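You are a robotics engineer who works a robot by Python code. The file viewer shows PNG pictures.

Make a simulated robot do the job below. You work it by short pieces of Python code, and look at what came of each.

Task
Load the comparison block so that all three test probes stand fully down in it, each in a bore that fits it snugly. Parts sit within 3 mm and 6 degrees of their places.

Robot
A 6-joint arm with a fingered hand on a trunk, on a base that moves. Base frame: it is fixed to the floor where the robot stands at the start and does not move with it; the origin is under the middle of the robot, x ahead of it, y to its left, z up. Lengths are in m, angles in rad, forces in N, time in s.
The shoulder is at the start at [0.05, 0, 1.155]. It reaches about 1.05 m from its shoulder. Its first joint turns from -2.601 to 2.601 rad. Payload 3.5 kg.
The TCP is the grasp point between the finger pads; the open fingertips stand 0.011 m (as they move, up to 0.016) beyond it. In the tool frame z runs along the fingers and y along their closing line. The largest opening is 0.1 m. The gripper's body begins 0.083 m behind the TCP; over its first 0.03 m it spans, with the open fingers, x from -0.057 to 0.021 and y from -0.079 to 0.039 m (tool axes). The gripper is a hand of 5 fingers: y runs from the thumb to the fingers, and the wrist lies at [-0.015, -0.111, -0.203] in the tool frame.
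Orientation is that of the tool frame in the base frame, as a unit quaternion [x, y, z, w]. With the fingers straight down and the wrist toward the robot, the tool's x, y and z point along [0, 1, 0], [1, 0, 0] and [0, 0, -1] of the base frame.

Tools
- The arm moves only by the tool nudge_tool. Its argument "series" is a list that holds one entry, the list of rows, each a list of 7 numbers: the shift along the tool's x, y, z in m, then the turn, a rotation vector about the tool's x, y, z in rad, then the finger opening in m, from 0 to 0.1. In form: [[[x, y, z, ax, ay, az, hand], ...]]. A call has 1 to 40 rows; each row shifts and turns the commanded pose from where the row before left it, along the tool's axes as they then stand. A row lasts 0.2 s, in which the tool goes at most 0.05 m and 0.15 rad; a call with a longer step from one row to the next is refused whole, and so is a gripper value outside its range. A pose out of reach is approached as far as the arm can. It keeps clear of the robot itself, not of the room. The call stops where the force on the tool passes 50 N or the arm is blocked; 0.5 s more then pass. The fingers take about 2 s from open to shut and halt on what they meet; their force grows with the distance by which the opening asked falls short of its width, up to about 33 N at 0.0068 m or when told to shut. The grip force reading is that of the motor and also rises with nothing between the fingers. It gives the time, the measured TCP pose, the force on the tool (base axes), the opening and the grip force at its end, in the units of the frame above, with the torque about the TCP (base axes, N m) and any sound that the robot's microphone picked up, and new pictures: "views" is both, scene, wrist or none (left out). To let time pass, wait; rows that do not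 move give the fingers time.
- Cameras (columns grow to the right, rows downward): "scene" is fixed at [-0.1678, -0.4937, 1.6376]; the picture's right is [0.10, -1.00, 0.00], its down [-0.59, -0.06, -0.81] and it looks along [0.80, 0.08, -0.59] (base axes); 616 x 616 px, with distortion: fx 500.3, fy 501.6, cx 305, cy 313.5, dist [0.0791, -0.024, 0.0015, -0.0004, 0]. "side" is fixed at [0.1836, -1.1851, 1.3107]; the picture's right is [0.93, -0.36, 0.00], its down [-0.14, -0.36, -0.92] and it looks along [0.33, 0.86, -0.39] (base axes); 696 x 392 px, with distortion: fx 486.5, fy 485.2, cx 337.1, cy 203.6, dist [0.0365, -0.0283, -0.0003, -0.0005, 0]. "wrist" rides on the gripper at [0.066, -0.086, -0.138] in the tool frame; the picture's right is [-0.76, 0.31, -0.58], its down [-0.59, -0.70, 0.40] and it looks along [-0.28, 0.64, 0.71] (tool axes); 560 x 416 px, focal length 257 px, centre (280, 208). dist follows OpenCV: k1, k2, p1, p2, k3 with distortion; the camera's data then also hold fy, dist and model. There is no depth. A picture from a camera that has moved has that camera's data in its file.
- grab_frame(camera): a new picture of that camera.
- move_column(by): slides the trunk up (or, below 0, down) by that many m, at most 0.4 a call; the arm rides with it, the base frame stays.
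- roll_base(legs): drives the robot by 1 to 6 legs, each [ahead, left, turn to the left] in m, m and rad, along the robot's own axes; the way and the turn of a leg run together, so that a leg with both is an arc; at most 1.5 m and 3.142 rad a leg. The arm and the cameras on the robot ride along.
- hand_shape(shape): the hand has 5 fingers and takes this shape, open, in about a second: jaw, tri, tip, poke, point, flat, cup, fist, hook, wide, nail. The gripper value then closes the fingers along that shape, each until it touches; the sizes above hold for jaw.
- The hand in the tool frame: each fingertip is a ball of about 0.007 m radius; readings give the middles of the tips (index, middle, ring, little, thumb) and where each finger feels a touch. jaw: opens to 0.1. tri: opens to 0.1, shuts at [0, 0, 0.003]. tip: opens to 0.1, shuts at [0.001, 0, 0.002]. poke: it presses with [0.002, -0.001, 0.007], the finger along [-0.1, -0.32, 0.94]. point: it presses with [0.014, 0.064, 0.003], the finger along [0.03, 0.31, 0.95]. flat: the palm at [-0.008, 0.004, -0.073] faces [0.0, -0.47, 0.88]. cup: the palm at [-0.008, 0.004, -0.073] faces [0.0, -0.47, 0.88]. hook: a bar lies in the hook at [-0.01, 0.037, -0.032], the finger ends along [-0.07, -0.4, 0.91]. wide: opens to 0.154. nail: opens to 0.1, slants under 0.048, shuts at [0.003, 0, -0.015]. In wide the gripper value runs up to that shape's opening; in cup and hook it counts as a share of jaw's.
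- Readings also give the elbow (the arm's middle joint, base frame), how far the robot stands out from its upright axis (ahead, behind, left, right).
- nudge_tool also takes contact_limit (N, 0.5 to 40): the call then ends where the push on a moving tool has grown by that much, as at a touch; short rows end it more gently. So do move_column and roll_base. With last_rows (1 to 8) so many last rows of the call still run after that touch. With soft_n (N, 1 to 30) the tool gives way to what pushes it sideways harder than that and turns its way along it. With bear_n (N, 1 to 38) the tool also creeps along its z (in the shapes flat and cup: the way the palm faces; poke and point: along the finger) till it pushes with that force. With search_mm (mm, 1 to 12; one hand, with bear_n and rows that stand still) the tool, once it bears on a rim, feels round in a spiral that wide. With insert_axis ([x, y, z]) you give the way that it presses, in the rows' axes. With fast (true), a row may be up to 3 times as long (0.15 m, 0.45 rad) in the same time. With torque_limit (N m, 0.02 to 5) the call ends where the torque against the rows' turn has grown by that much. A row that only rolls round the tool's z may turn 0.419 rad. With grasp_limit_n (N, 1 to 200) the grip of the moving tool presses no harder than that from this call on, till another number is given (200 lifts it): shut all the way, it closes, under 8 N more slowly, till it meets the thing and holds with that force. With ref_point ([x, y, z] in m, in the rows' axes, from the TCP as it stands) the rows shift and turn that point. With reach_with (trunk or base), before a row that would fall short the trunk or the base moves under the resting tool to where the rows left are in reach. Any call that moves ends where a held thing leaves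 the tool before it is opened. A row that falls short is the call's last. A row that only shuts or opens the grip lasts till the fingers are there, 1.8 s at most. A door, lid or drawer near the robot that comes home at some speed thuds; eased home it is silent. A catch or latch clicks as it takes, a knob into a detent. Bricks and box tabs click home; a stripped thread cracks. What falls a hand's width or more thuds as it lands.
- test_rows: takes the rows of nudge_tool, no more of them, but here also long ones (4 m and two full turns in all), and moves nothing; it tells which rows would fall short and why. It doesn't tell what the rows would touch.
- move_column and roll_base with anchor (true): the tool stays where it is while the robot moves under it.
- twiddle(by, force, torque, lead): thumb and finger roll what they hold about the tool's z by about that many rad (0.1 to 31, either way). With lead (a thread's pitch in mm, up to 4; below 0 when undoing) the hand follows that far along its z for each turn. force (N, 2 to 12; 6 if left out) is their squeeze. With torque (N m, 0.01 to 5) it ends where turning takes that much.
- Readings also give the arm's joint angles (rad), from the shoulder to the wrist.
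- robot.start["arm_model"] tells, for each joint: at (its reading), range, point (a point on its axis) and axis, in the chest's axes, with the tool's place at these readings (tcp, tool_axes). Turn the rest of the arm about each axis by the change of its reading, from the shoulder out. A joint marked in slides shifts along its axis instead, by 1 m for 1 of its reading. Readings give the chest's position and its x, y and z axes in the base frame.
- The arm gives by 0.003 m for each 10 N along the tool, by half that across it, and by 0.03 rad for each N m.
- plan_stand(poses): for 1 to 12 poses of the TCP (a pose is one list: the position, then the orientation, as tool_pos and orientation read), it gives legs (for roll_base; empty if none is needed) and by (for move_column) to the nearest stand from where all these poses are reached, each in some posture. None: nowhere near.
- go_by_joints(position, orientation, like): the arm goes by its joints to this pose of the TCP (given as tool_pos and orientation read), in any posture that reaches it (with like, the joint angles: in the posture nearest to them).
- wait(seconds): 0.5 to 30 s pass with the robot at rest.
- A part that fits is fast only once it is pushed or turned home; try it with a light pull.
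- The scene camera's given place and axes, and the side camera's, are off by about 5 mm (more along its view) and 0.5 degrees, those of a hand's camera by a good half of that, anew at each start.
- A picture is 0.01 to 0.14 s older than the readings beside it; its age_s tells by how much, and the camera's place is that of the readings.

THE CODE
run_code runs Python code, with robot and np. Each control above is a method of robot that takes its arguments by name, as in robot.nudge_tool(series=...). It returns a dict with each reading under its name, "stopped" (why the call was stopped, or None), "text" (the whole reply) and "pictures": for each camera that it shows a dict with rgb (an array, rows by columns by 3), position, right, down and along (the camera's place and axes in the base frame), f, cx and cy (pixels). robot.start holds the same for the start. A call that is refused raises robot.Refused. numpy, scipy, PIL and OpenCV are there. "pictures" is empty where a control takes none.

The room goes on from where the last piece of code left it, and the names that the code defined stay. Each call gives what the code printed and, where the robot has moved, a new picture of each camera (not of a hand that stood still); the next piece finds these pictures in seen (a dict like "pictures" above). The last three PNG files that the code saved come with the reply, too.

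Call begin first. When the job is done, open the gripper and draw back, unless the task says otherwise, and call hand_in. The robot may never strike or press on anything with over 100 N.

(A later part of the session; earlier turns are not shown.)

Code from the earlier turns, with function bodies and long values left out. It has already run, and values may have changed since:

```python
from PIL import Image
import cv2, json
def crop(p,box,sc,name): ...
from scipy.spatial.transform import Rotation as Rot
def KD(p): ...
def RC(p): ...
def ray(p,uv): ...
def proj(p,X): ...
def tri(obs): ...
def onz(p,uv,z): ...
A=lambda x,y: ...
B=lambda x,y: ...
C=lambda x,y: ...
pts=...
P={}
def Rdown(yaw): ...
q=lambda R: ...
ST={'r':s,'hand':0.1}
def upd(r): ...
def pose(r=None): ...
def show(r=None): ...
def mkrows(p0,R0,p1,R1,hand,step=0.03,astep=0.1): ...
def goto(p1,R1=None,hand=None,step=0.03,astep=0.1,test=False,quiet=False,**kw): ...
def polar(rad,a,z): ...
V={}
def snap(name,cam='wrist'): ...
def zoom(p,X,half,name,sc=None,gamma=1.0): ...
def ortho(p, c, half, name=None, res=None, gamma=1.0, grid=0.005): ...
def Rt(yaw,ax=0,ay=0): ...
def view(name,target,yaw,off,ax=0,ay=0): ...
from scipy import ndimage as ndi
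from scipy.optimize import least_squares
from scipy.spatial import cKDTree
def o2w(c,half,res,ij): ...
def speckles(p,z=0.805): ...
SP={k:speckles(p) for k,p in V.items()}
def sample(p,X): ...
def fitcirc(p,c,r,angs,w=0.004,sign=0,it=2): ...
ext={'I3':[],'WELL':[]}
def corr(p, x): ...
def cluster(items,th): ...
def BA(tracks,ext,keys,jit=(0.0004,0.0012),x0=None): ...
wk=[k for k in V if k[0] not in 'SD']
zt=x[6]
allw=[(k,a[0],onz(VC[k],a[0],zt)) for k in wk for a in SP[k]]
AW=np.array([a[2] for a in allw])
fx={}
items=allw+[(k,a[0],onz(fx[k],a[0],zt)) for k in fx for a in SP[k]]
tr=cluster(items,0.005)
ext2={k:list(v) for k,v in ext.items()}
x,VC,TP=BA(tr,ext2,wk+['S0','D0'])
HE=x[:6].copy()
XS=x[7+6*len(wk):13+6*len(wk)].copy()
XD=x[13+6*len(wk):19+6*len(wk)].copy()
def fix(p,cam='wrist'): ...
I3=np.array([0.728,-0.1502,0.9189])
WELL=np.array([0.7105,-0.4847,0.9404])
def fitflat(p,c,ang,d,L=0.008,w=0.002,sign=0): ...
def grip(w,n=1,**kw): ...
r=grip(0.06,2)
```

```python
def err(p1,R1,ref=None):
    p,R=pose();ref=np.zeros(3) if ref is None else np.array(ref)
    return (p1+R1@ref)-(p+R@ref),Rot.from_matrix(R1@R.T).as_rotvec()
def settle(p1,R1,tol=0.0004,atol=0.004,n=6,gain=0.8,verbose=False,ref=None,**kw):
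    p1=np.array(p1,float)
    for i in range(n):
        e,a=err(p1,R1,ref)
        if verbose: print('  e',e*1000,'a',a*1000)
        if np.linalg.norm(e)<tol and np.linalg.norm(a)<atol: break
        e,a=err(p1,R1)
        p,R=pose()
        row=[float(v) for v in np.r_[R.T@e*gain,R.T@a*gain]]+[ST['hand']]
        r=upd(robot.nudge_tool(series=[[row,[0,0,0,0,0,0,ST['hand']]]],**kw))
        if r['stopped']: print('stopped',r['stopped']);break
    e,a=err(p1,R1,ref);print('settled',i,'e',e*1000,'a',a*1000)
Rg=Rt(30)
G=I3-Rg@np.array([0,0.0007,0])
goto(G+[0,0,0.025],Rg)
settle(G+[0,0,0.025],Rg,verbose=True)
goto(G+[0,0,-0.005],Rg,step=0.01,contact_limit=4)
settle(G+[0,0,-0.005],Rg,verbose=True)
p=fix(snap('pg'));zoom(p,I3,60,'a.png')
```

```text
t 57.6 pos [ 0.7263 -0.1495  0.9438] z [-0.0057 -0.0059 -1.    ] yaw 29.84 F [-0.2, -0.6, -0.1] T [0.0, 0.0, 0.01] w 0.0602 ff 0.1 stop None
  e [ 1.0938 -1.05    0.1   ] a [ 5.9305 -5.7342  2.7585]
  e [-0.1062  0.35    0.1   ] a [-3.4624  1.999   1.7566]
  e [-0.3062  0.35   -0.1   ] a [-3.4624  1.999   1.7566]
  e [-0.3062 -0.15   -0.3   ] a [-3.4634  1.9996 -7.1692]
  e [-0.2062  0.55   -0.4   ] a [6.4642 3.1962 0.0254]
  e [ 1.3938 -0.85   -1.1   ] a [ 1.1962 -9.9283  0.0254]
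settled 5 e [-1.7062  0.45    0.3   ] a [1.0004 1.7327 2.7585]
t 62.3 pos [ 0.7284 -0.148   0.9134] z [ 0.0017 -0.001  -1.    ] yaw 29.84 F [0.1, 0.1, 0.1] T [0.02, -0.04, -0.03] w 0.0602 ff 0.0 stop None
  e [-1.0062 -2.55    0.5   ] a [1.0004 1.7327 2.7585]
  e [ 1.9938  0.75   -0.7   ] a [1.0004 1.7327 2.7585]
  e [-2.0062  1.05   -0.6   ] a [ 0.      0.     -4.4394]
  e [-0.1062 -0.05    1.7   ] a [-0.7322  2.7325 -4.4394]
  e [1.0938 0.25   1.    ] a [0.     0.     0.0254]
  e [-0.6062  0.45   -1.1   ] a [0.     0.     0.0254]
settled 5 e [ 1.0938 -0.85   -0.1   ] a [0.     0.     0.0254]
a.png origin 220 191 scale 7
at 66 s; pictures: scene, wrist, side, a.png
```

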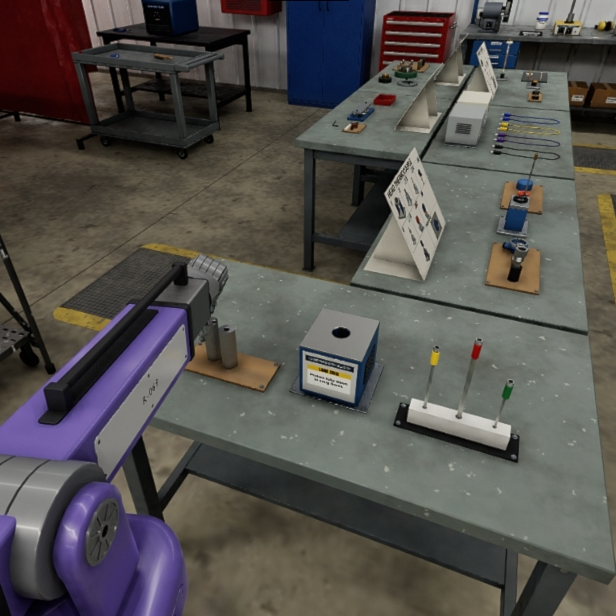

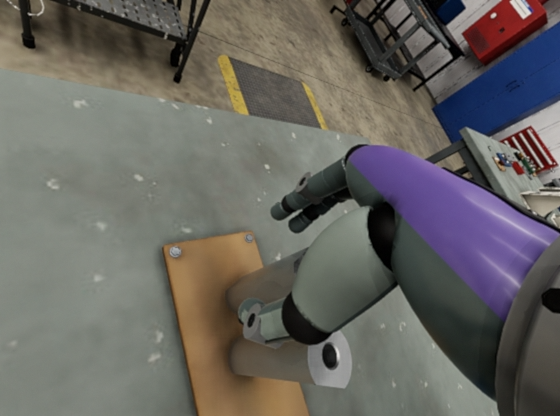

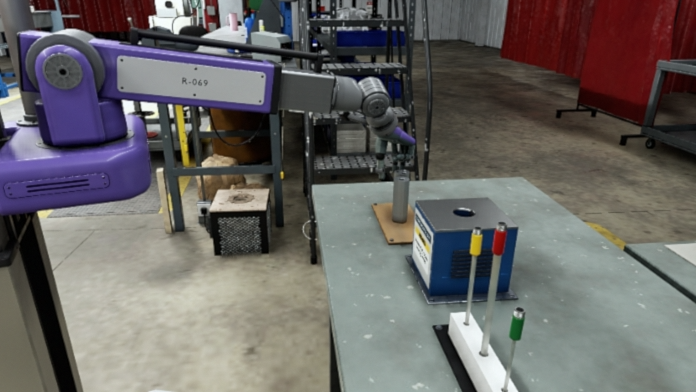

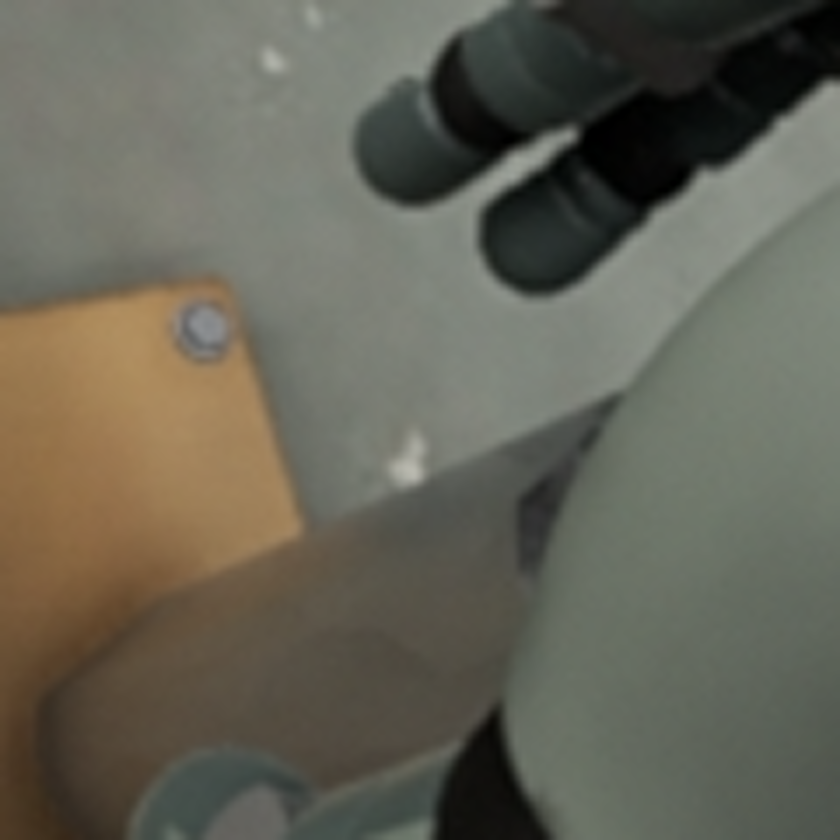

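```python
print(ST['r']['text'])
ps=fix(snap('s1','scene'),'scene');pd=fix(snap('d1','side'),'side')
Image.fromarray(np.hstack([zoom(a,I3+[0,0,-0.03],50,None,sc=7) for a in(VC['S0'],ps)])).save('a.png')
Image.fromarray(np.hstack([zoom(a,I3+[0,0,-0.03],50,None,sc=7) for a in(VC['D0'],pd)])).save('b.png')
ortho(fix(V['pg']),[0.72,-0.18,0.809],0.1,'c.png',grid=0.01)
```

```text
clock: 65.7
tool_pos: [0.7263, -0.1497, 0.914]
orientation: [0.5, 0.866, 0.0, 0.0]
ft_force: [-0.6, -0.7, 1.0]
torque: [-0.03, 0.01, 0.02]
gripper_width: 0.0602
finger_force: 0.0
shape: tri
fingertips: [[0.0089, 0.0378, 0.0041], [-0.0095, 0.037, 0.0041], [-0.0238, -0.0162, -0.0404], [-0.0334, -0.0163, -0.049], [-0.0005, -0.0384, 0.0031]]
joint angles: [0.042, 1.417, 0.0, 0.094, 0.422, -0.895, -0.74]
elbow: [0.5384, -0.2149, 1.1324]
joints allow a turn about the tool's z of: [2.967, -2.094]
trunk travel left (down, up): [-0.7, 0.01]
robot x, y, heading: [0.0193, -0.1989, 0.001]
stands out: [0.773, 0.318, 0.31, 0.31]
chest position: [0.021, -0.1955, 1.2065]
chest axes: [[1.0, 0.0017, -0.0008], [-0.0017, 1.0, -0.0006], [0.0008, 0.0006, 1.0]]
at 66 s; pictures: a.png, b.png, c.png
```

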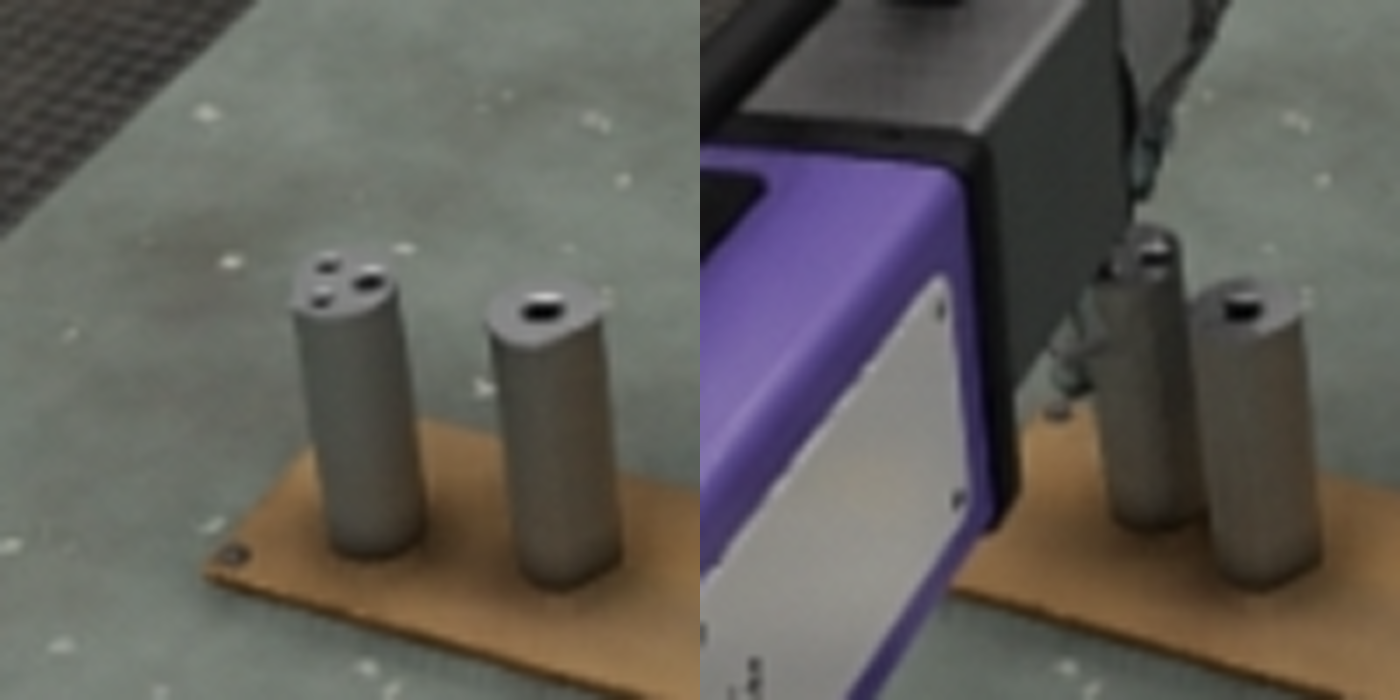

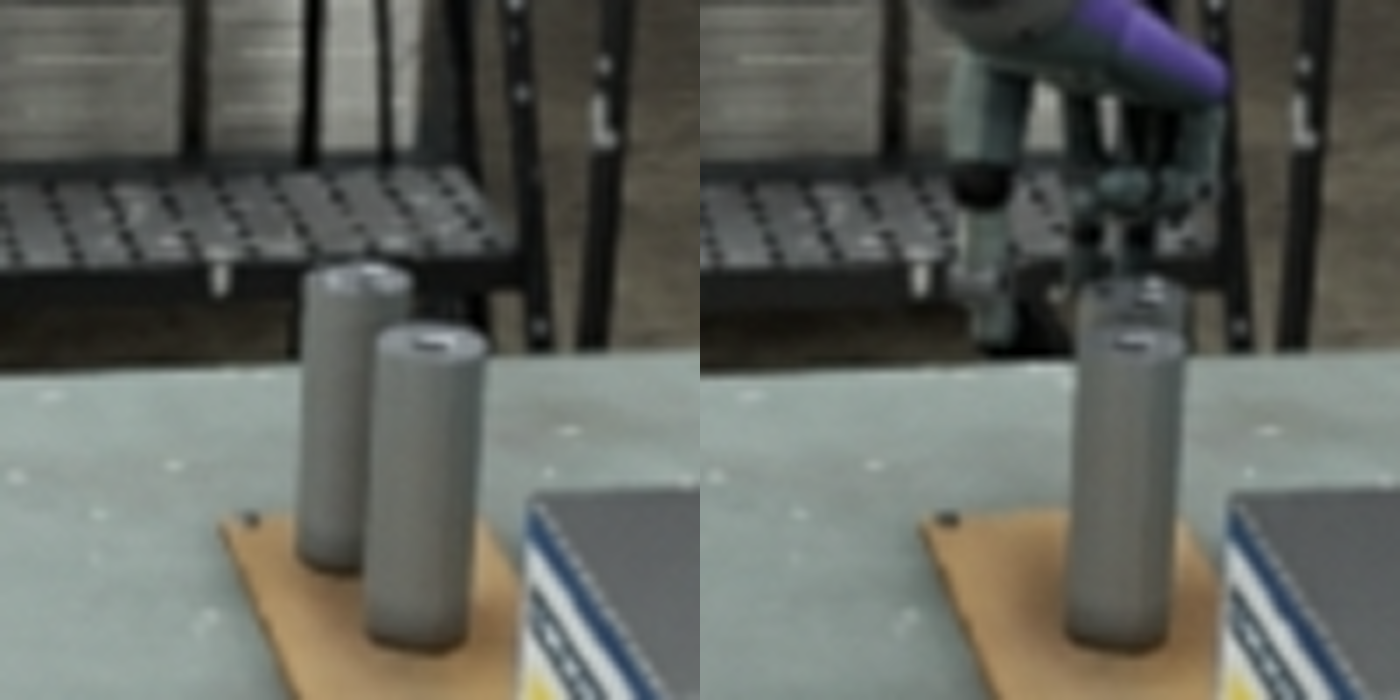

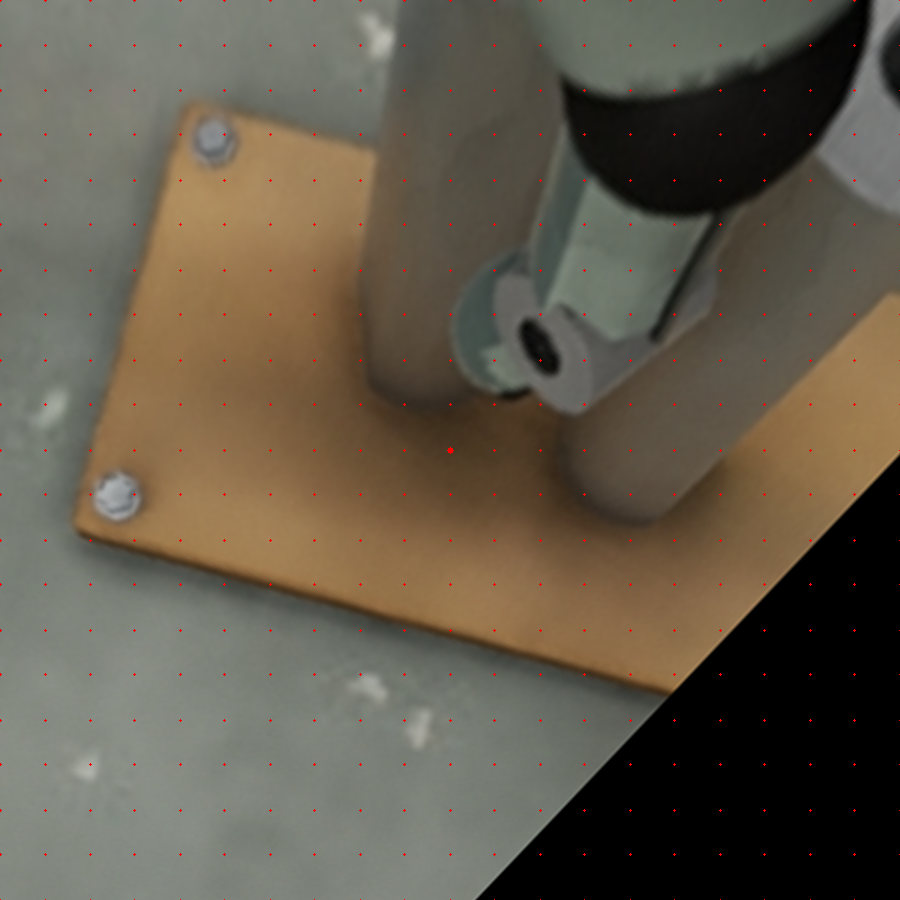

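```python
p,R=pose()
goto(p+[0,0,0.065],R,step=0.01,contact_limit=4)
I3n=np.array([0.748,-0.178,0.9189])
view('j1',I3n,10,[0.05,0.0,0.06])
ortho(fix(V['j1']),I3n+[-0.01,-0.02,0],0.06,'a.png')
```

```text
t 68.7 pos [ 0.7267 -0.1523  0.9797] z [ 0.  0. -1.] yaw 30.0 F [-0.6, -0.6, 0.9] T [0.02, 0.03, 0.0] w 0.0602 ff 0.0 stop None
t 70.0 pos [ 0.7568 -0.226   0.9774] z [-0.0092  0.0077 -0.9999] yaw 9.82 F [-0.6, 0.0, 0.9] T [-0.01, 0.04, -0.02] w 0.0602 ff 0.2 stop None
at 70 s; pictures: scene, wrist, side, a.png
```

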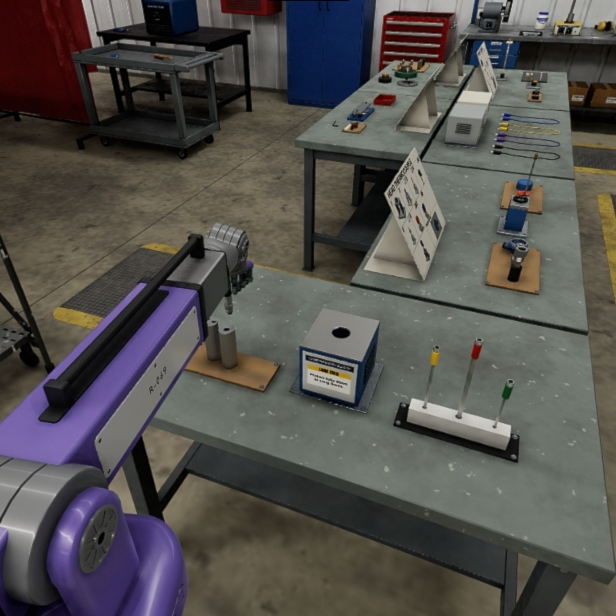

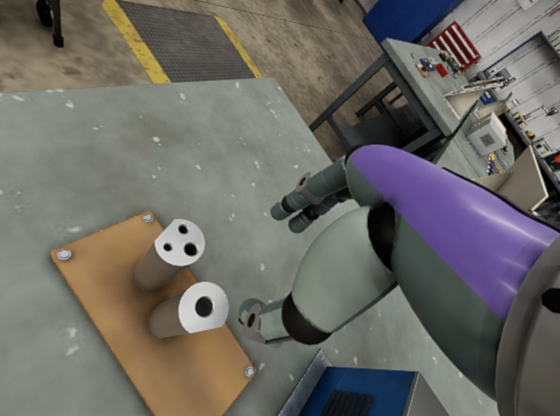

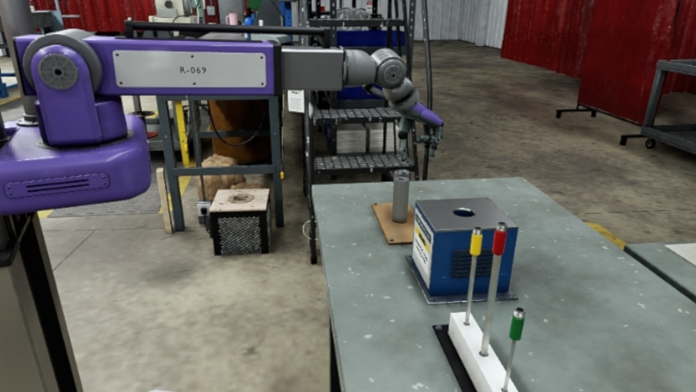

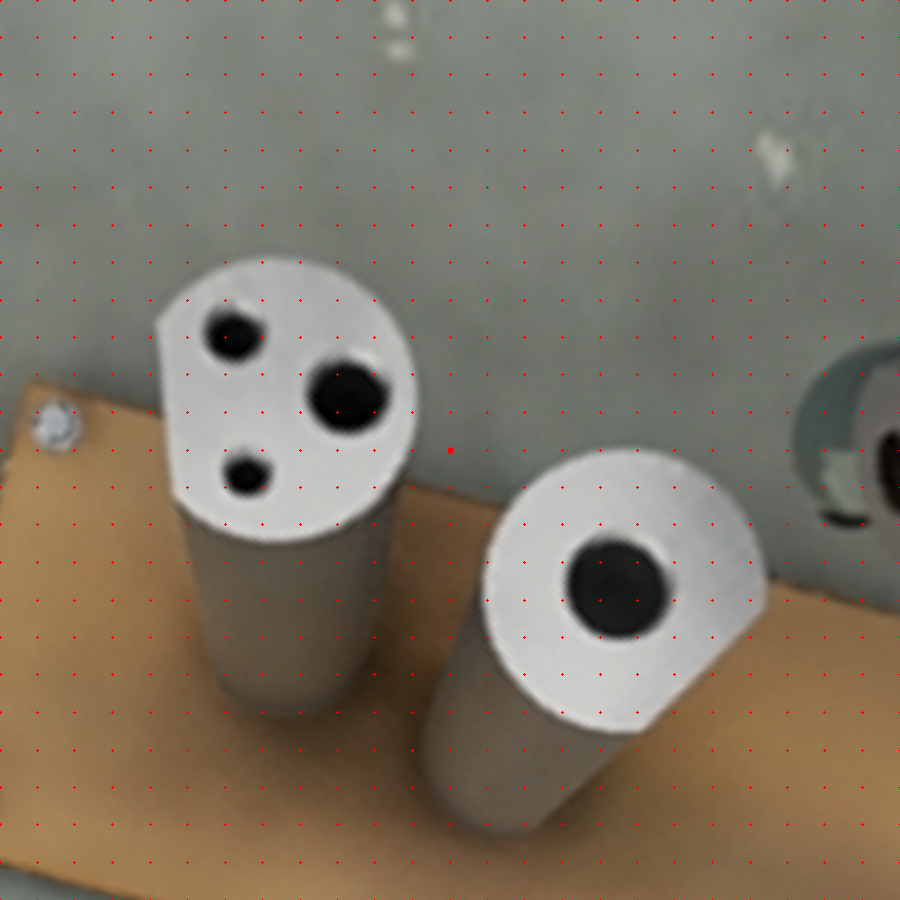

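```python
view('j2',I3n,10,[0.025,0.0,0.06])
for k in ['j1','j2']:
    p=fix(V[k]);c,r,e=fitcirc(p,[0.7447,-0.1747,0.9189],0.0189,np.arange(140,410,5),w=0.002);print(k,c,round(r,5),fitflat(p,c,np.radians(95.7),0.015))
    print('  ins1',fitcirc(p,[0.7195,-0.2212,0.9189],0.0189,np.arange(-90,180,5),w=0.002))
def testpath(way):
    p0,R0=pose();rows=[]
    for p1,R1 in way:
        p1=np.array(p1,float);rows+=mkrows(p0,R0,p1,R1,ST['hand'],0.05,0.3);p0,R0=p1,R1
    print(len(rows),robot.test_rows(series=[rows])['text'])
testpath([([0.745,-0.175,0.914],Rt(10)),([0.745,-0.175,1.08],Rt(10)),([0.7105,-0.4847,1.08],Rt(-101)),([0.7105,-0.4847,0.95],Rt(-101))])
```

```text
t 71.1 pos [ 0.7527 -0.2023  0.9781] z [ 0.0005 -0.0056 -1.    ] yaw 9.82 F [0.0, -0.4, -0.3] T [-0.03, 0.0, 0.01] w 0.0602 ff 0.1 stop None
j1 [ 0.7447 -0.1748  0.9189] 0.01884 (95.05, 0.0149)
  ins1 (array([ 0.7192, -0.2212,  0.9189]), np.float64(0.018806676736054257), np.float64(4.529646496324001e-05))
j2 [ 0.7465 -0.175   0.9189] 0.01888 (94.8, 0.01495)
  ins1 (array([ 0.7208, -0.2214,  0.9189]), np.float64(0.018522791790797723), np.float64(0.00010894733186128311))
16 every row is in reach
fingertips at the last pose, as now bent (base frame): [[0.712, -0.523, 0.948], [0.695, -0.519, 0.948], [0.691, -0.465, 0.993], [0.681, -0.463, 1.001], [0.718, -0.447, 0.949]]
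at 72 s; pictures: scene, wrist, side
```

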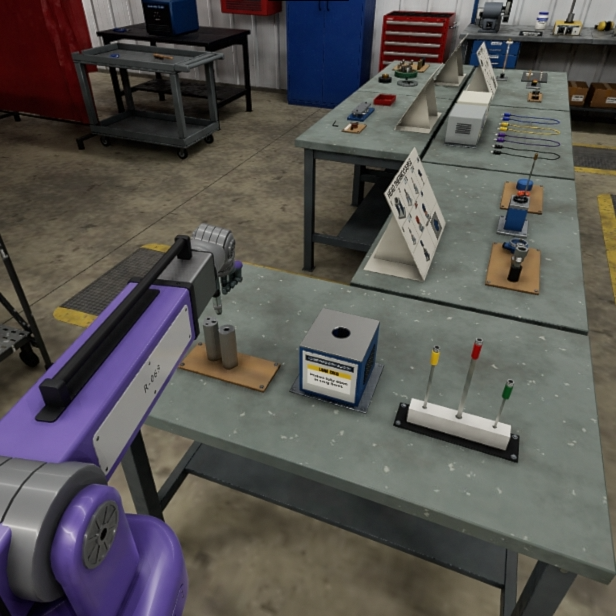

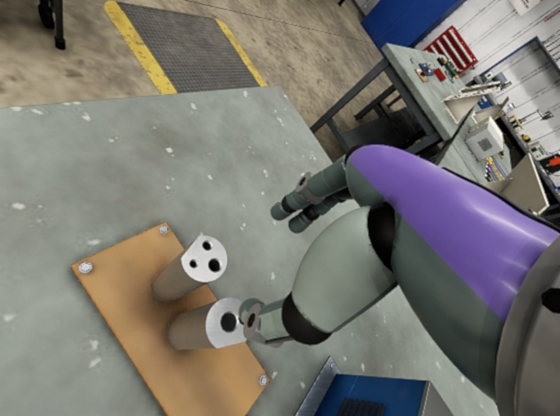

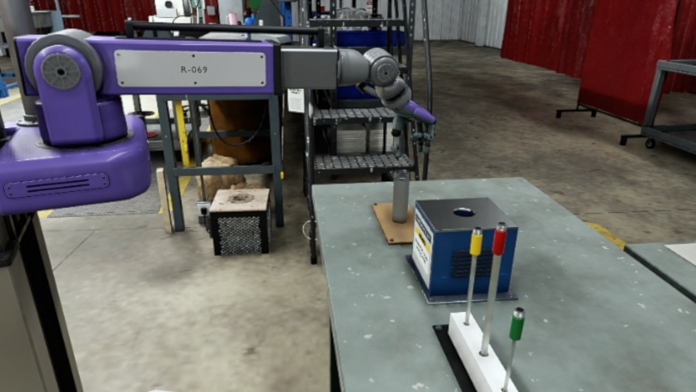

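```python
MAP=np.c_[TP,np.full(len(TP),x[6])]
def locate(p,extra=(),verbose=True):
    Q=fix(p);sp=speckles(Q,0.801);d=np.zeros(6)
    uv=np.array([a[0] for a in sp]).reshape(-1,2)
    front=((MAP-Q['position'])@np.array(Q['along']))>0.05;M=MAP[front]
    for th in (3,1.3):
        pr=proj(corr(Q,d),M);ds,ix=cKDTree(pr).query(uv);m=ds<th
        def f(d):
            c=corr(Q,d);r=[((proj(c,M[ix[m]]).reshape(-1,2)-uv[m])/0.25).ravel(),d[:3]/0.0008,d[3:]/0.0012]
            for X,u,sg in extra: r.append((proj(c,X)-u)/sg)
            return np.concatenate(r)
        d=least_squares(f,d,x_scale=0.001,loss='soft_l1').x
    c=corr(Q,d)
    dR=RC(c).T@RC(Q);tp,tR=p['tool']
    c['tool']=(c['position']+dR@(tp-Q['position']),dR@tR)
    if verbose: print('located n',m.sum(),'dtcp',(c['tool'][0]-tp)*1000,'drot',Rot.from_matrix(dR).as_rotvec()*1000)
    return c
for k in ['j1','j2']:
    p=locate(V[k]);c,r,e=fitcirc(p,[0.7447,-0.1747,0.9189],0.0189,np.arange(140,410,5),w=0.002);print(k,c,round(r,5),fitflat(p,c,np.radians(95.7),0.015))
```

```text
located n 22 dtcp [ 0.5707 -0.0085  0.8544] drot [ 0.3142  0.0719 -0.0744]
j1 [ 0.7456 -0.1748  0.9189] 0.01893 (95.07, 0.01497)
located n 23 dtcp [-0.787   0.1901  0.3122] drot [-0.3422  0.7167  0.6701]
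j2 [ 0.7458 -0.1749  0.9189] 0.0189 (94.81, 0.01497)
at 72 s; pictures: none, as the robot has not moved
```

```python
I3=np.array([0.7457,-0.1748,0.9189]);FL=94.95
Rg=Rt(10);G=I3-Rg@np.array([0,0.0007,0])
goto(G+[0,0,0.03],Rg)
def here(name='tmp',verbose=False):
    c=locate(snap(name),verbose=verbose);return c
def shift(d,a=(0,0,0),n=1,still=1,**kw):
    p,R=pose();h=ST['hand']
    row=[float(v) for v in np.r_[R.T@np.array(d,float)/n,R.T@np.array(a,float)/n]]+[h]
    return upd(robot.nudge_tool(series=[[row]*n+[[0,0,0,0,0,0,h]]*still],**kw))
def rep(tag):
    c=here();p,R=c['tool'];print(tag,'true',(p-G)*1000,'read',(pose()[0]-G)*1000,'rot',Rot.from_matrix(R@Rg.T).as_rotvec()*1000,ST['r']['joint angles'])
rep('start')
for d in [(0,0,0),(0,0,0),(0.0005,0,0),(0.0005,0,0),(0.0005,0,0),(0,0.0005,0),(0,0.0005,0),(-0.0005,0,0),(-0.001,-0.001,0)]:
    shift(d);rep(str(d))
upd(robot.wait(seconds=1));rep('wait')
```

```text
t 72.4 pos [ 0.7447 -0.1756  0.9504] z [ 0.0005 -0.0056 -1.    ] yaw 9.98 F [0.4, 0.1, -0.4] T [0.04, 0.0, -0.01] w 0.0602 ff 0.1 stop None
start true [-0.2021 -0.8312 32.1126] read [-0.3106 -0.6784 31.5   ] rot [-5.9399 -1.0938 -0.0121] [0.023, 1.48, 0.0, 0.089, 0.152, -0.848, -0.258]
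(0, 0, 0) true [-0.0897 -1.1307 32.2283] read [-0.3106 -1.0784 31.6   ] rot [-6.1718 -1.1109 -0.1981] [0.024, 1.48, 0.0, 0.089, 0.154, -0.848, -0.26]
(0, 0, 0) true [-0.0934 -1.2167 32.17  ] read [-0.3106 -1.0784 31.6   ] rot [-5.9651 -1.1374 -0.0667] [0.024, 1.48, 0.0, 0.089, 0.154, -0.848, -0.26]
(0.0005, 0, 0) true [ 0.5958 -0.4173 32.7224] read [ 0.3894 -0.5784 33.    ] rot [-5.9344 -1.0846  0.8431] [0.023, 1.48, 0.0, 0.091, 0.154, -0.848, -0.258]
(0.0005, 0, 0) true [ 0.6162 -0.348  32.6897] read [ 0.3894 -0.5784 33.    ] rot [-6.0431 -1.0146  0.6206] [0.023, 1.48, 0.0, 0.091, 0.154, -0.848, -0.258]
(0.0005, 0, 0) true [ 0.6238 -0.3957 32.71  ] read [ 0.3894 -0.5784 33.    ] rot [-5.9792 -1.0465  0.5353] [0.023, 1.48, 0.0, 0.091, 0.154, -0.848, -0.258]
(0, 0.0005, 0) true [ 0.6428 -0.3845 32.7068] read [ 0.3894 -0.5784 33.    ] rot [-6.0513 -0.8891  0.6631] [0.023, 1.48, 0.0, 0.091, 0.154, -0.848, -0.258]
(0, 0.0005, 0) true [ 1.0436 -2.5571 31.6275] read [ 1.7894 -1.6784 31.6   ] rot [-6.1447 -0.1509 -0.9285] [0.023, 1.482, 0.0, 0.091, 0.152, -0.848, -0.257]
(-0.0005, 0, 0) true [ 0.9048 -2.584  31.666 ] read [ 1.6894 -1.6784 31.6   ] rot [-6.2603 -0.1496 -0.8769] [0.023, 1.482, 0.0, 0.091, 0.152, -0.848, -0.257]
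(-0.001, -0.001, 0) true [ 0.8255 -0.6881 31.3261] read [-0.0106 -0.1784 32.    ] rot [-6.1758 -0.6113  0.6127] [0.024, 1.48, 0.0, 0.089, 0.154, -0.848, -0.258]
wait true [ 0.8343 -0.6429 31.282 ] read [-0.0106 -0.1784 32.    ] rot [-6.3897 -0.4971  0.7446] [0.023, 1.48, 0.0, 0.089, 0.154, -0.848, -0.258]
at 78 s; pictures: scene, wrist, side
```

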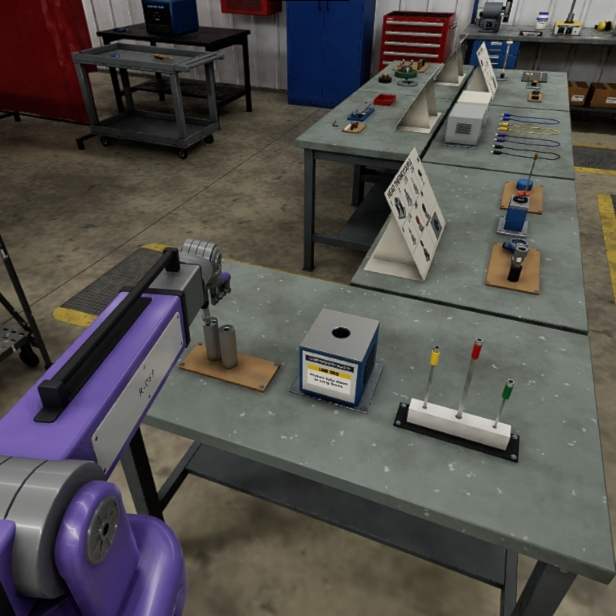

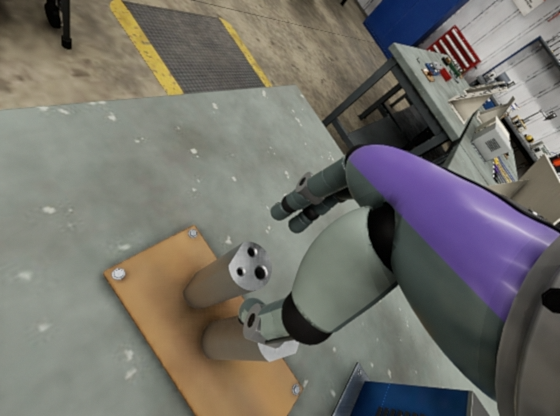

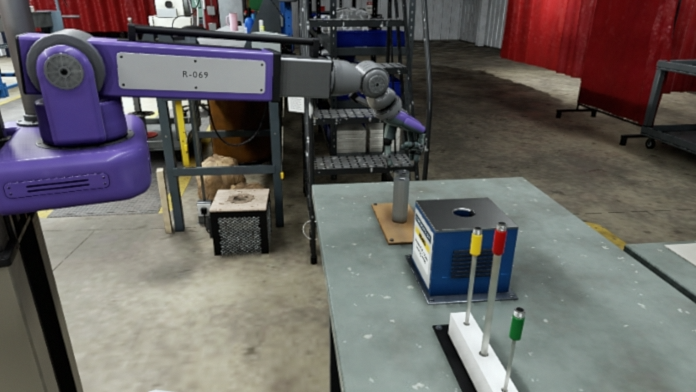

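```python
goto(G+[0,0,-0.005],Rg,step=0.01,contact_limit=4)
rep('down')
c=here('pg2')
im=zoom(c,I3,60,None)
def mark(im,p,X,org,sc,col=(255,0,0),r=2):
    for u,v in np.atleast_2d(proj(p,X)): cv2.circle(im,(int(round((u-org[0]+.5)*sc-.5)),int(round((v-org[1]+.5)*sc-.5))),r,col,-1)
def zoomm(p,X,half,marks,name=None,sc=None,gamma=1.0):
    u,v=proj(p,X);org=(int(round(u-half)),int(round(v-half)));sc=sc or int(900/(2*half))
    im=zoom(p,X,half,None,sc,gamma).copy()
    for m in marks: mark(im,p,m,org,sc)
    if name: Image.fromarray(im).save(name)
    return im
def ring(c,r,R=np.eye(3),n=36):
    a=np.linspace(0,2*np.pi,n,endpoint=False);return c+r*(np.outer(np.cos(a),R[:,0])+np.outer(np.sin(a),R[:,1]))
zoomm(c,I3+[0,0,-0.02],70,[ring(I3,0.019),ring(I3-[0,0,0.11],0.019)],'a.png')
```

```text
t 79.9 pos [ 0.7453 -0.1747  0.9134] z [ 0.0002 -0.0028 -1.    ] yaw 9.98 F [-0.1, -0.4, 0.2] T [-0.02, 0.01, 0.0] w 0.0602 ff 0.0 stop None
down true [ 0.1085 -0.041  -4.7877] read [ 0.2894  0.2216 -5.5   ] rot [-2.912  -1.7822  1.2424] [0.023, 1.415, 0.0, 0.094, 0.162, -0.785, -0.271]
at 80 s; pictures: scene, wrist, side, a.png
```

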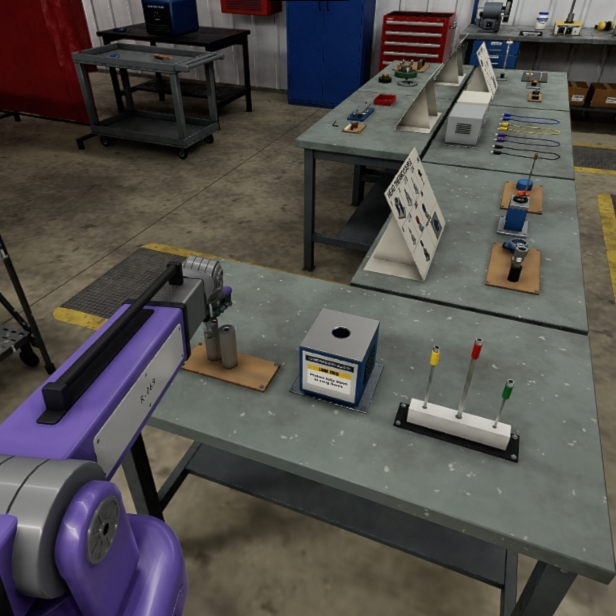

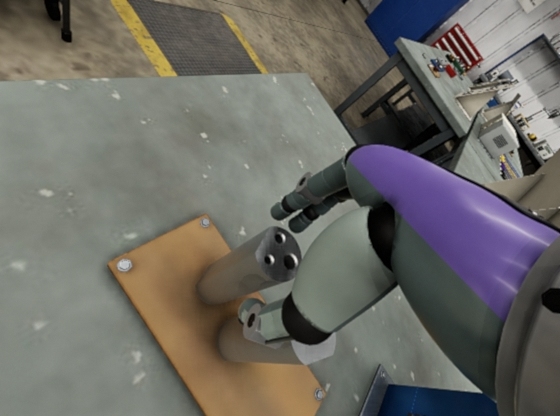

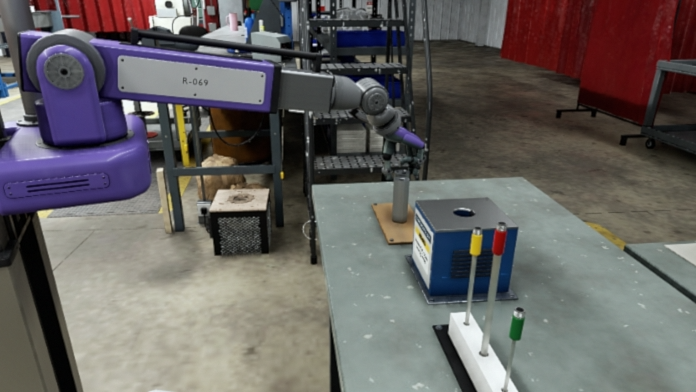

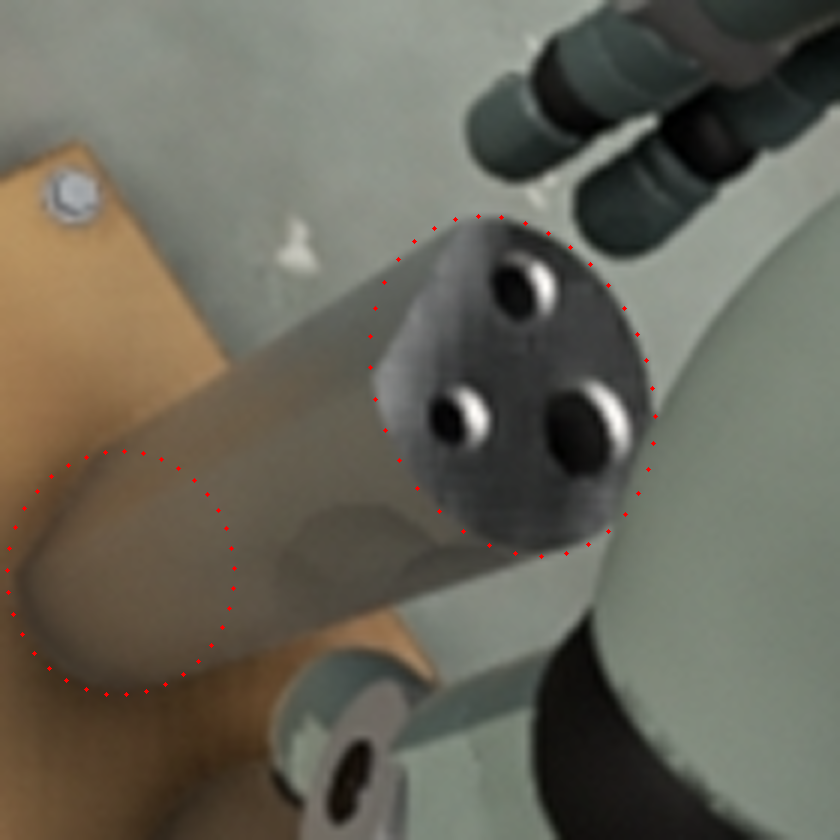

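```python
r=grip(0.046,2)
r=grip(0.0,2,grasp_limit_n=6);print(r['gripper_width'],r['finger_force'],r['fingertips'])
r=grip(0.0,3,grasp_limit_n=22);print(r['text'])
c=here('gr1');print(c['tool'][0]-G)
zoomm(c,I3+[0,0,-0.02],70,[ring(I3,0.019),ring(I3-[0,0,0.11],0.019)],'a.png')
```

```text
0.03 6.2 [[0.0089, 0.0215, 0.0039], [-0.0089, 0.0227, 0.0039], [-0.0229, -0.0192, -0.0491], [-0.0315, -0.0185, -0.0583], [0.0003, -0.0254, 0.0025]]
clock: 84.1
tool_pos: [0.7452, -0.175, 0.9136]
orientation: [0.644, 0.765, 0.001, -0.002]
ft_force: [0.0, -0.7, 0.8]
mean force: [0.41, -0.18, 0.03]
torque: [0.0, -0.03, -0.01]
gripper_width: 0.0259
finger_force: 22.0
shape: tri
fingertips: [[0.0095, 0.0202, 0.0038], [-0.0091, 0.0197, 0.0044], [-0.0224, -0.0203, -0.054], [-0.0313, -0.0172, -0.062], [0.0006, -0.0243, 0.003]]
touch: [[0.0075, 0.0168, 0.0045], [-0.0066, 0.0156, 0.0043], -, -, [0.0002, -0.0207, 0.0031]]
joint angles: [0.026, 1.415, 0.0, 0.094, 0.173, -0.787, -0.276]
elbow: [0.5347, -0.2079, 1.1322]
joints allow a turn about the tool's z of: [2.618, -2.443]
trunk travel left (down, up): [-0.7, 0.01]
robot x, y, heading: [0.0193, -0.1989, 0.001]
stands out: [0.783, 0.318, 0.31, 0.31]
chest position: [0.0211, -0.1955, 1.2065]
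chest axes: [[1.0, 0.0017, -0.0008], [-0.0017, 1.0, -0.0006], [0.0008, 0.0006, 1.0]]
[-0.0002 -0.0008 -0.0055]
at 84 s; pictures: scene, wrist, side, a.png
```

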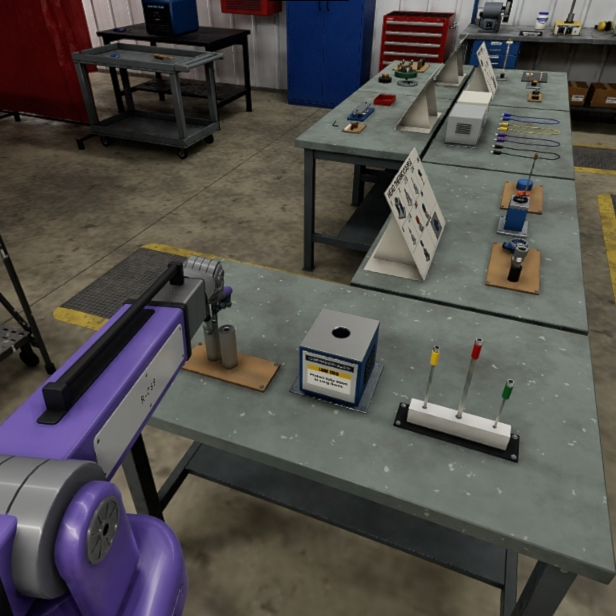

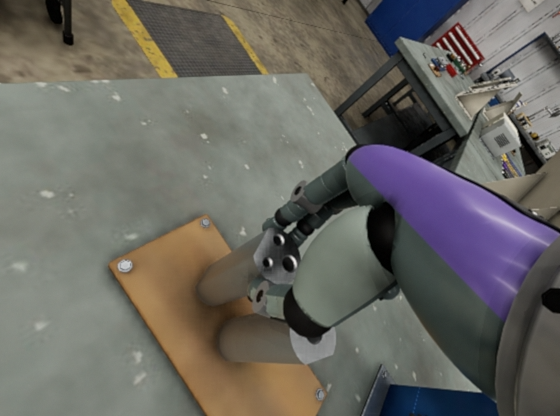

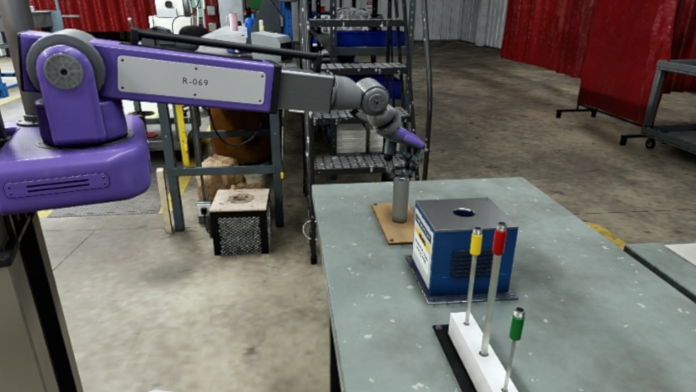

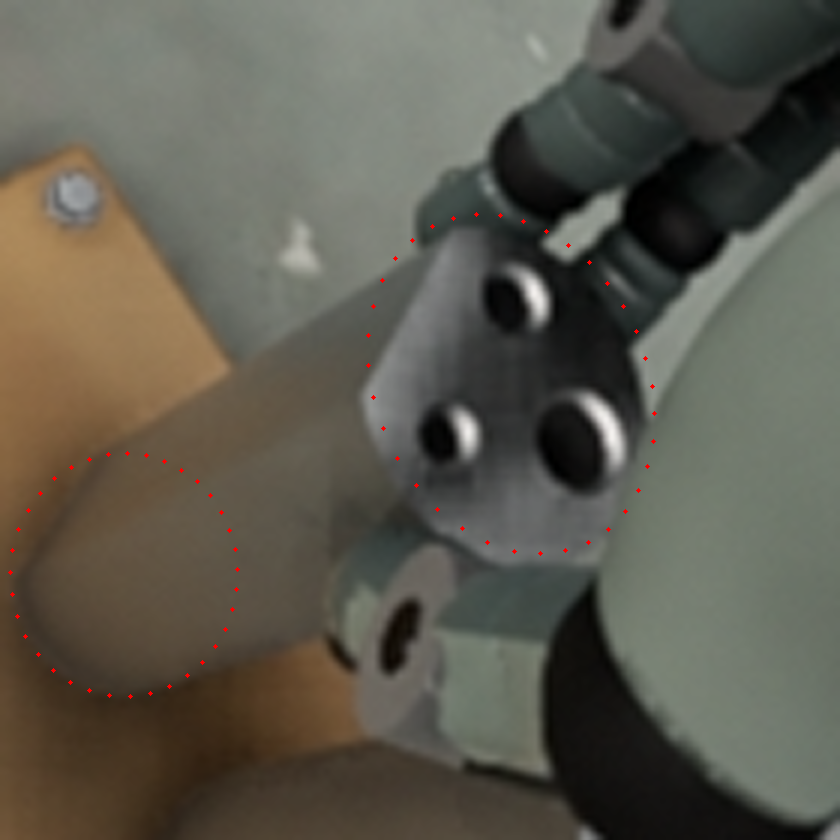

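```python
r=shift([0,0,0.02],n=4,still=3);print(r['text'])
p,R=pose()
r=goto([p[0],p[1],1.085],Rg,step=0.015)
upd(robot.wait(seconds=1));print(ST['r']['text'])
c=here('gr2',True)
tp,tR=c['tool'];top=tp+tR@np.array([0,-0.002,-0.005]);bot=top+tR[:,2]*0.11
zoomm(c,top+[0,0,-0.02],70,[ring(top,0.019,tR),ring(bot,0.019,tR)],'a.png')
```

```text
clock: 85.5
tool_pos: [0.7465, -0.1753, 0.9348]
orientation: [0.644, 0.765, 0.001, -0.002]
ft_force: [0.2, -0.3, -1.8]
mean force: [0.09, -0.23, -2.69]
torque: [-0.05, 0.02, 0.03]
gripper_width: 0.025
finger_force: 22.2
shape: tri
fingertips: [[0.0095, 0.0202, 0.0038], [-0.0091, 0.0197, 0.0044], [-0.0224, -0.0203, -0.054], [-0.0313, -0.0172, -0.062], [0.0006, -0.0243, 0.003]]
touch: [[0.0079, 0.016, 0.004], [-0.007, 0.0163, 0.0039], -, -, [-0.0003, -0.0195, 0.0026]]
joint angles: [0.026, 1.45, 0.0, 0.093, 0.168, -0.822, -0.269]
elbow: [0.5373, -0.2076, 1.1517]
joints allow a turn about the tool's z of: [2.618, -2.269]
trunk travel left (down, up): [-0.7, 0.01]
robot x, y, heading: [0.0193, -0.1989, 0.001]
stands out: [0.783, 0.318, 0.31, 0.31]
chest position: [0.0213, -0.1955, 1.2065]
chest axes: [[1.0, 0.0017, -0.001], [-0.0017, 1.0, -0.0006], [0.001, 0.0006, 1.0]]
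t 88.1 pos [ 0.7439 -0.1745  1.0846] z [ 0.0051  0.0061 -1.    ] yaw 10.46 F [0.1, 1.0, -3.8] T [0.02, 0.04, 0.01] w 0.025 ff 22.3 stop None
clock: 89.1
tool_pos: [0.7441, -0.1744, 1.0844]
orientation: [0.64, 0.769, 0.004, 0.0]
ft_force: [0.4, 0.2, -2.7]
mean force: [0.09, 0.23, -2.54]
torque: [0.03, -0.02, -0.01]
gripper_width: 0.025
finger_force: 22.1
shape: tri
fingertips: [[0.0095, 0.0202, 0.0038], [-0.0091, 0.0197, 0.0044], [-0.0224, -0.0203, -0.054], [-0.0317, -0.0158, -0.0636], [0.0006, -0.0234, 0.0031]]
touch: [[0.0082, 0.0169, 0.0041], [-0.0059, 0.0157, 0.0044], -, -, [0.0007, -0.0191, 0.0032]]
joint angles: [0.028, 1.714, 0.0, 0.091, 0.147, -1.075, -0.234]
elbow: [0.5364, -0.2074, 1.2751]
trunk travel left (down, up): [-0.7, 0.01]
robot x, y, heading: [0.0193, -0.1989, 0.001]
stands out: [0.781, 0.318, 0.31, 0.31]
chest position: [0.0213, -0.1955, 1.2065]
chest axes: [[1.0, 0.0017, -0.001], [-0.0017, 1.0, -0.0006], [0.001, 0.0006, 1.0]]
located n 30 dtcp [ 0.4573 -0.9286 -0.0719] drot [-1.0336  0.2184  1.6118]
at 89 s; pictures: scene, wrist, side, a.png
```

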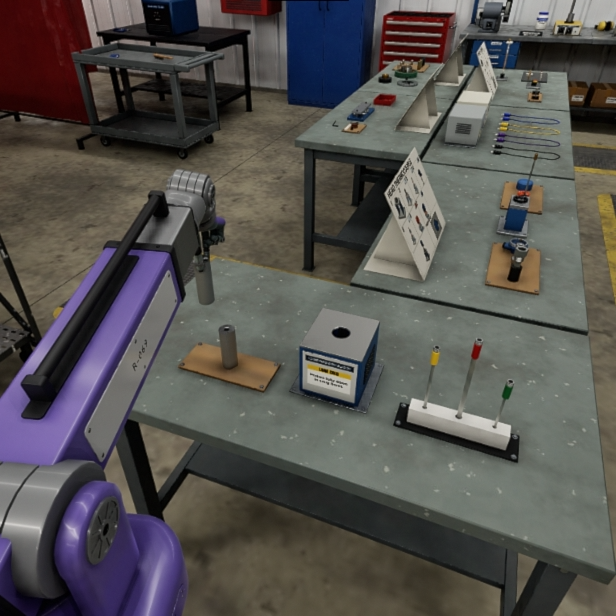

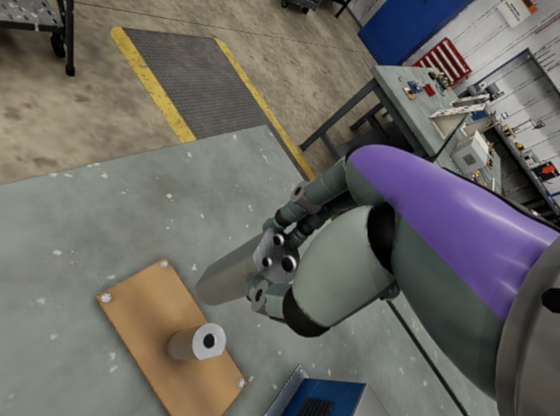

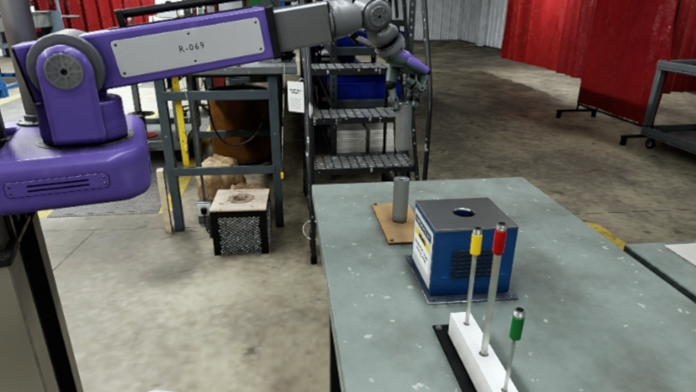

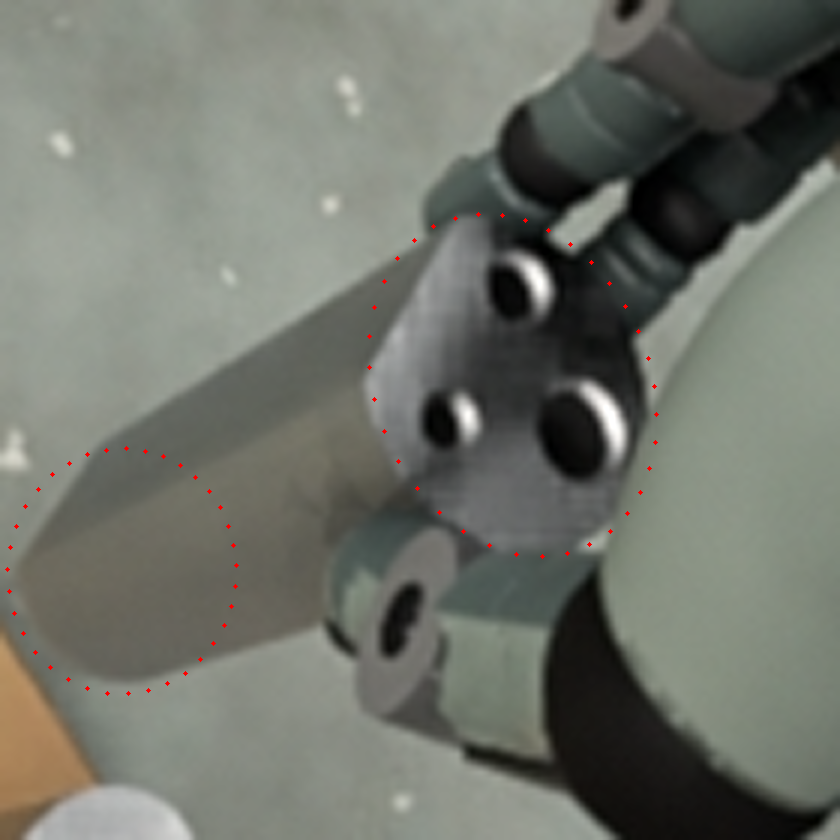

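```python
Rp=Rt(-100.15)
Gp=WELL-Rp@np.array([0,-0.001,0]);
r=goto([Gp[0],Gp[1],1.085],Rp,step=0.015,astep=0.07)
r=goto([Gp[0],Gp[1],1.062],Rp,step=0.01,contact_limit=4)
upd(robot.wait(seconds=1));print(ST['r']['text'])
c=here('h1',True);ps=fix(snap('h1s','scene'),'scene');pd=fix(snap('h1d','side'),'side')
tp,tR=c['tool'];top=tp+tR@np.array([0,-0.002,-0.005]);bot=top+tR[:,2]*0.11
mk=[ring(top,0.019,tR),ring(bot,0.019,tR),ring(WELL,0.021)]
zoomm(c,top+[0,0,-0.05],75,mk,'a.png')
zoomm(ps,top+[0,0,-0.07],45,mk,'b.png')
zoomm(pd,top+[0,0,-0.07],50,mk,'c.png')
```

```text
t 95.7 pos [ 0.7103 -0.4847  1.0859] z [-0.0025 -0.0058 -1.    ] yaw -100.33 F [-0.3, 1.2, -2.6] T [-0.01, 0.0, 0.03] w 0.0247 ff 22.0 stop None
t 97.1 pos [ 0.7092 -0.4864  1.0635] z [-0.0025 -0.0058 -1.    ] yaw -100.33 F [0.2, -0.9, -3.0] T [-0.02, 0.01, 0.04] w 0.0247 ff 22.6 stop None
clock: 98.1
tool_pos: [0.7096, -0.4869, 1.0631]
orientation: [0.996, -0.09, -0.002, 0.003]
ft_force: [0.3, 0.2, -2.9]
mean force: [0.05, 0.11, -2.88]
torque: [0.02, -0.02, -0.02]
gripper_width: 0.0248
finger_force: 21.6
shape: tri
fingertips: [[0.0096, 0.0199, 0.0042], [-0.0077, 0.0203, 0.0041], [-0.0224, -0.0203, -0.054], [-0.0317, -0.0158, -0.0636], [0.0016, -0.0247, 0.0032]]
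touch: [[0.0081, 0.0162, 0.0047], [-0.0063, 0.0158, 0.0041], -, -, [0.0014, -0.0198, 0.0032]]
joint angles: [0.271, 1.66, 0.0, 0.19, -0.646, -1.59, 1.447]
elbow: [0.6193, -0.3498, 1.258]
trunk travel left (down, up): [-0.7, 0.01]
robot x, y, heading: [0.0193, -0.1989, 0.001]
stands out: [0.793, 0.318, 0.31, 0.344]
chest position: [0.0214, -0.1962, 1.2065]
chest axes: [[1.0, 0.0017, -0.0011], [-0.0017, 1.0, -0.0001], [0.0011, 0.0001, 1.0]]
located n 22 dtcp [-1.9147  0.3569  0.0518] drot [-0.4123  0.0369  0.024 ]
at 98 s; pictures: scene, wrist, side, a.png, b.png, c.png
```

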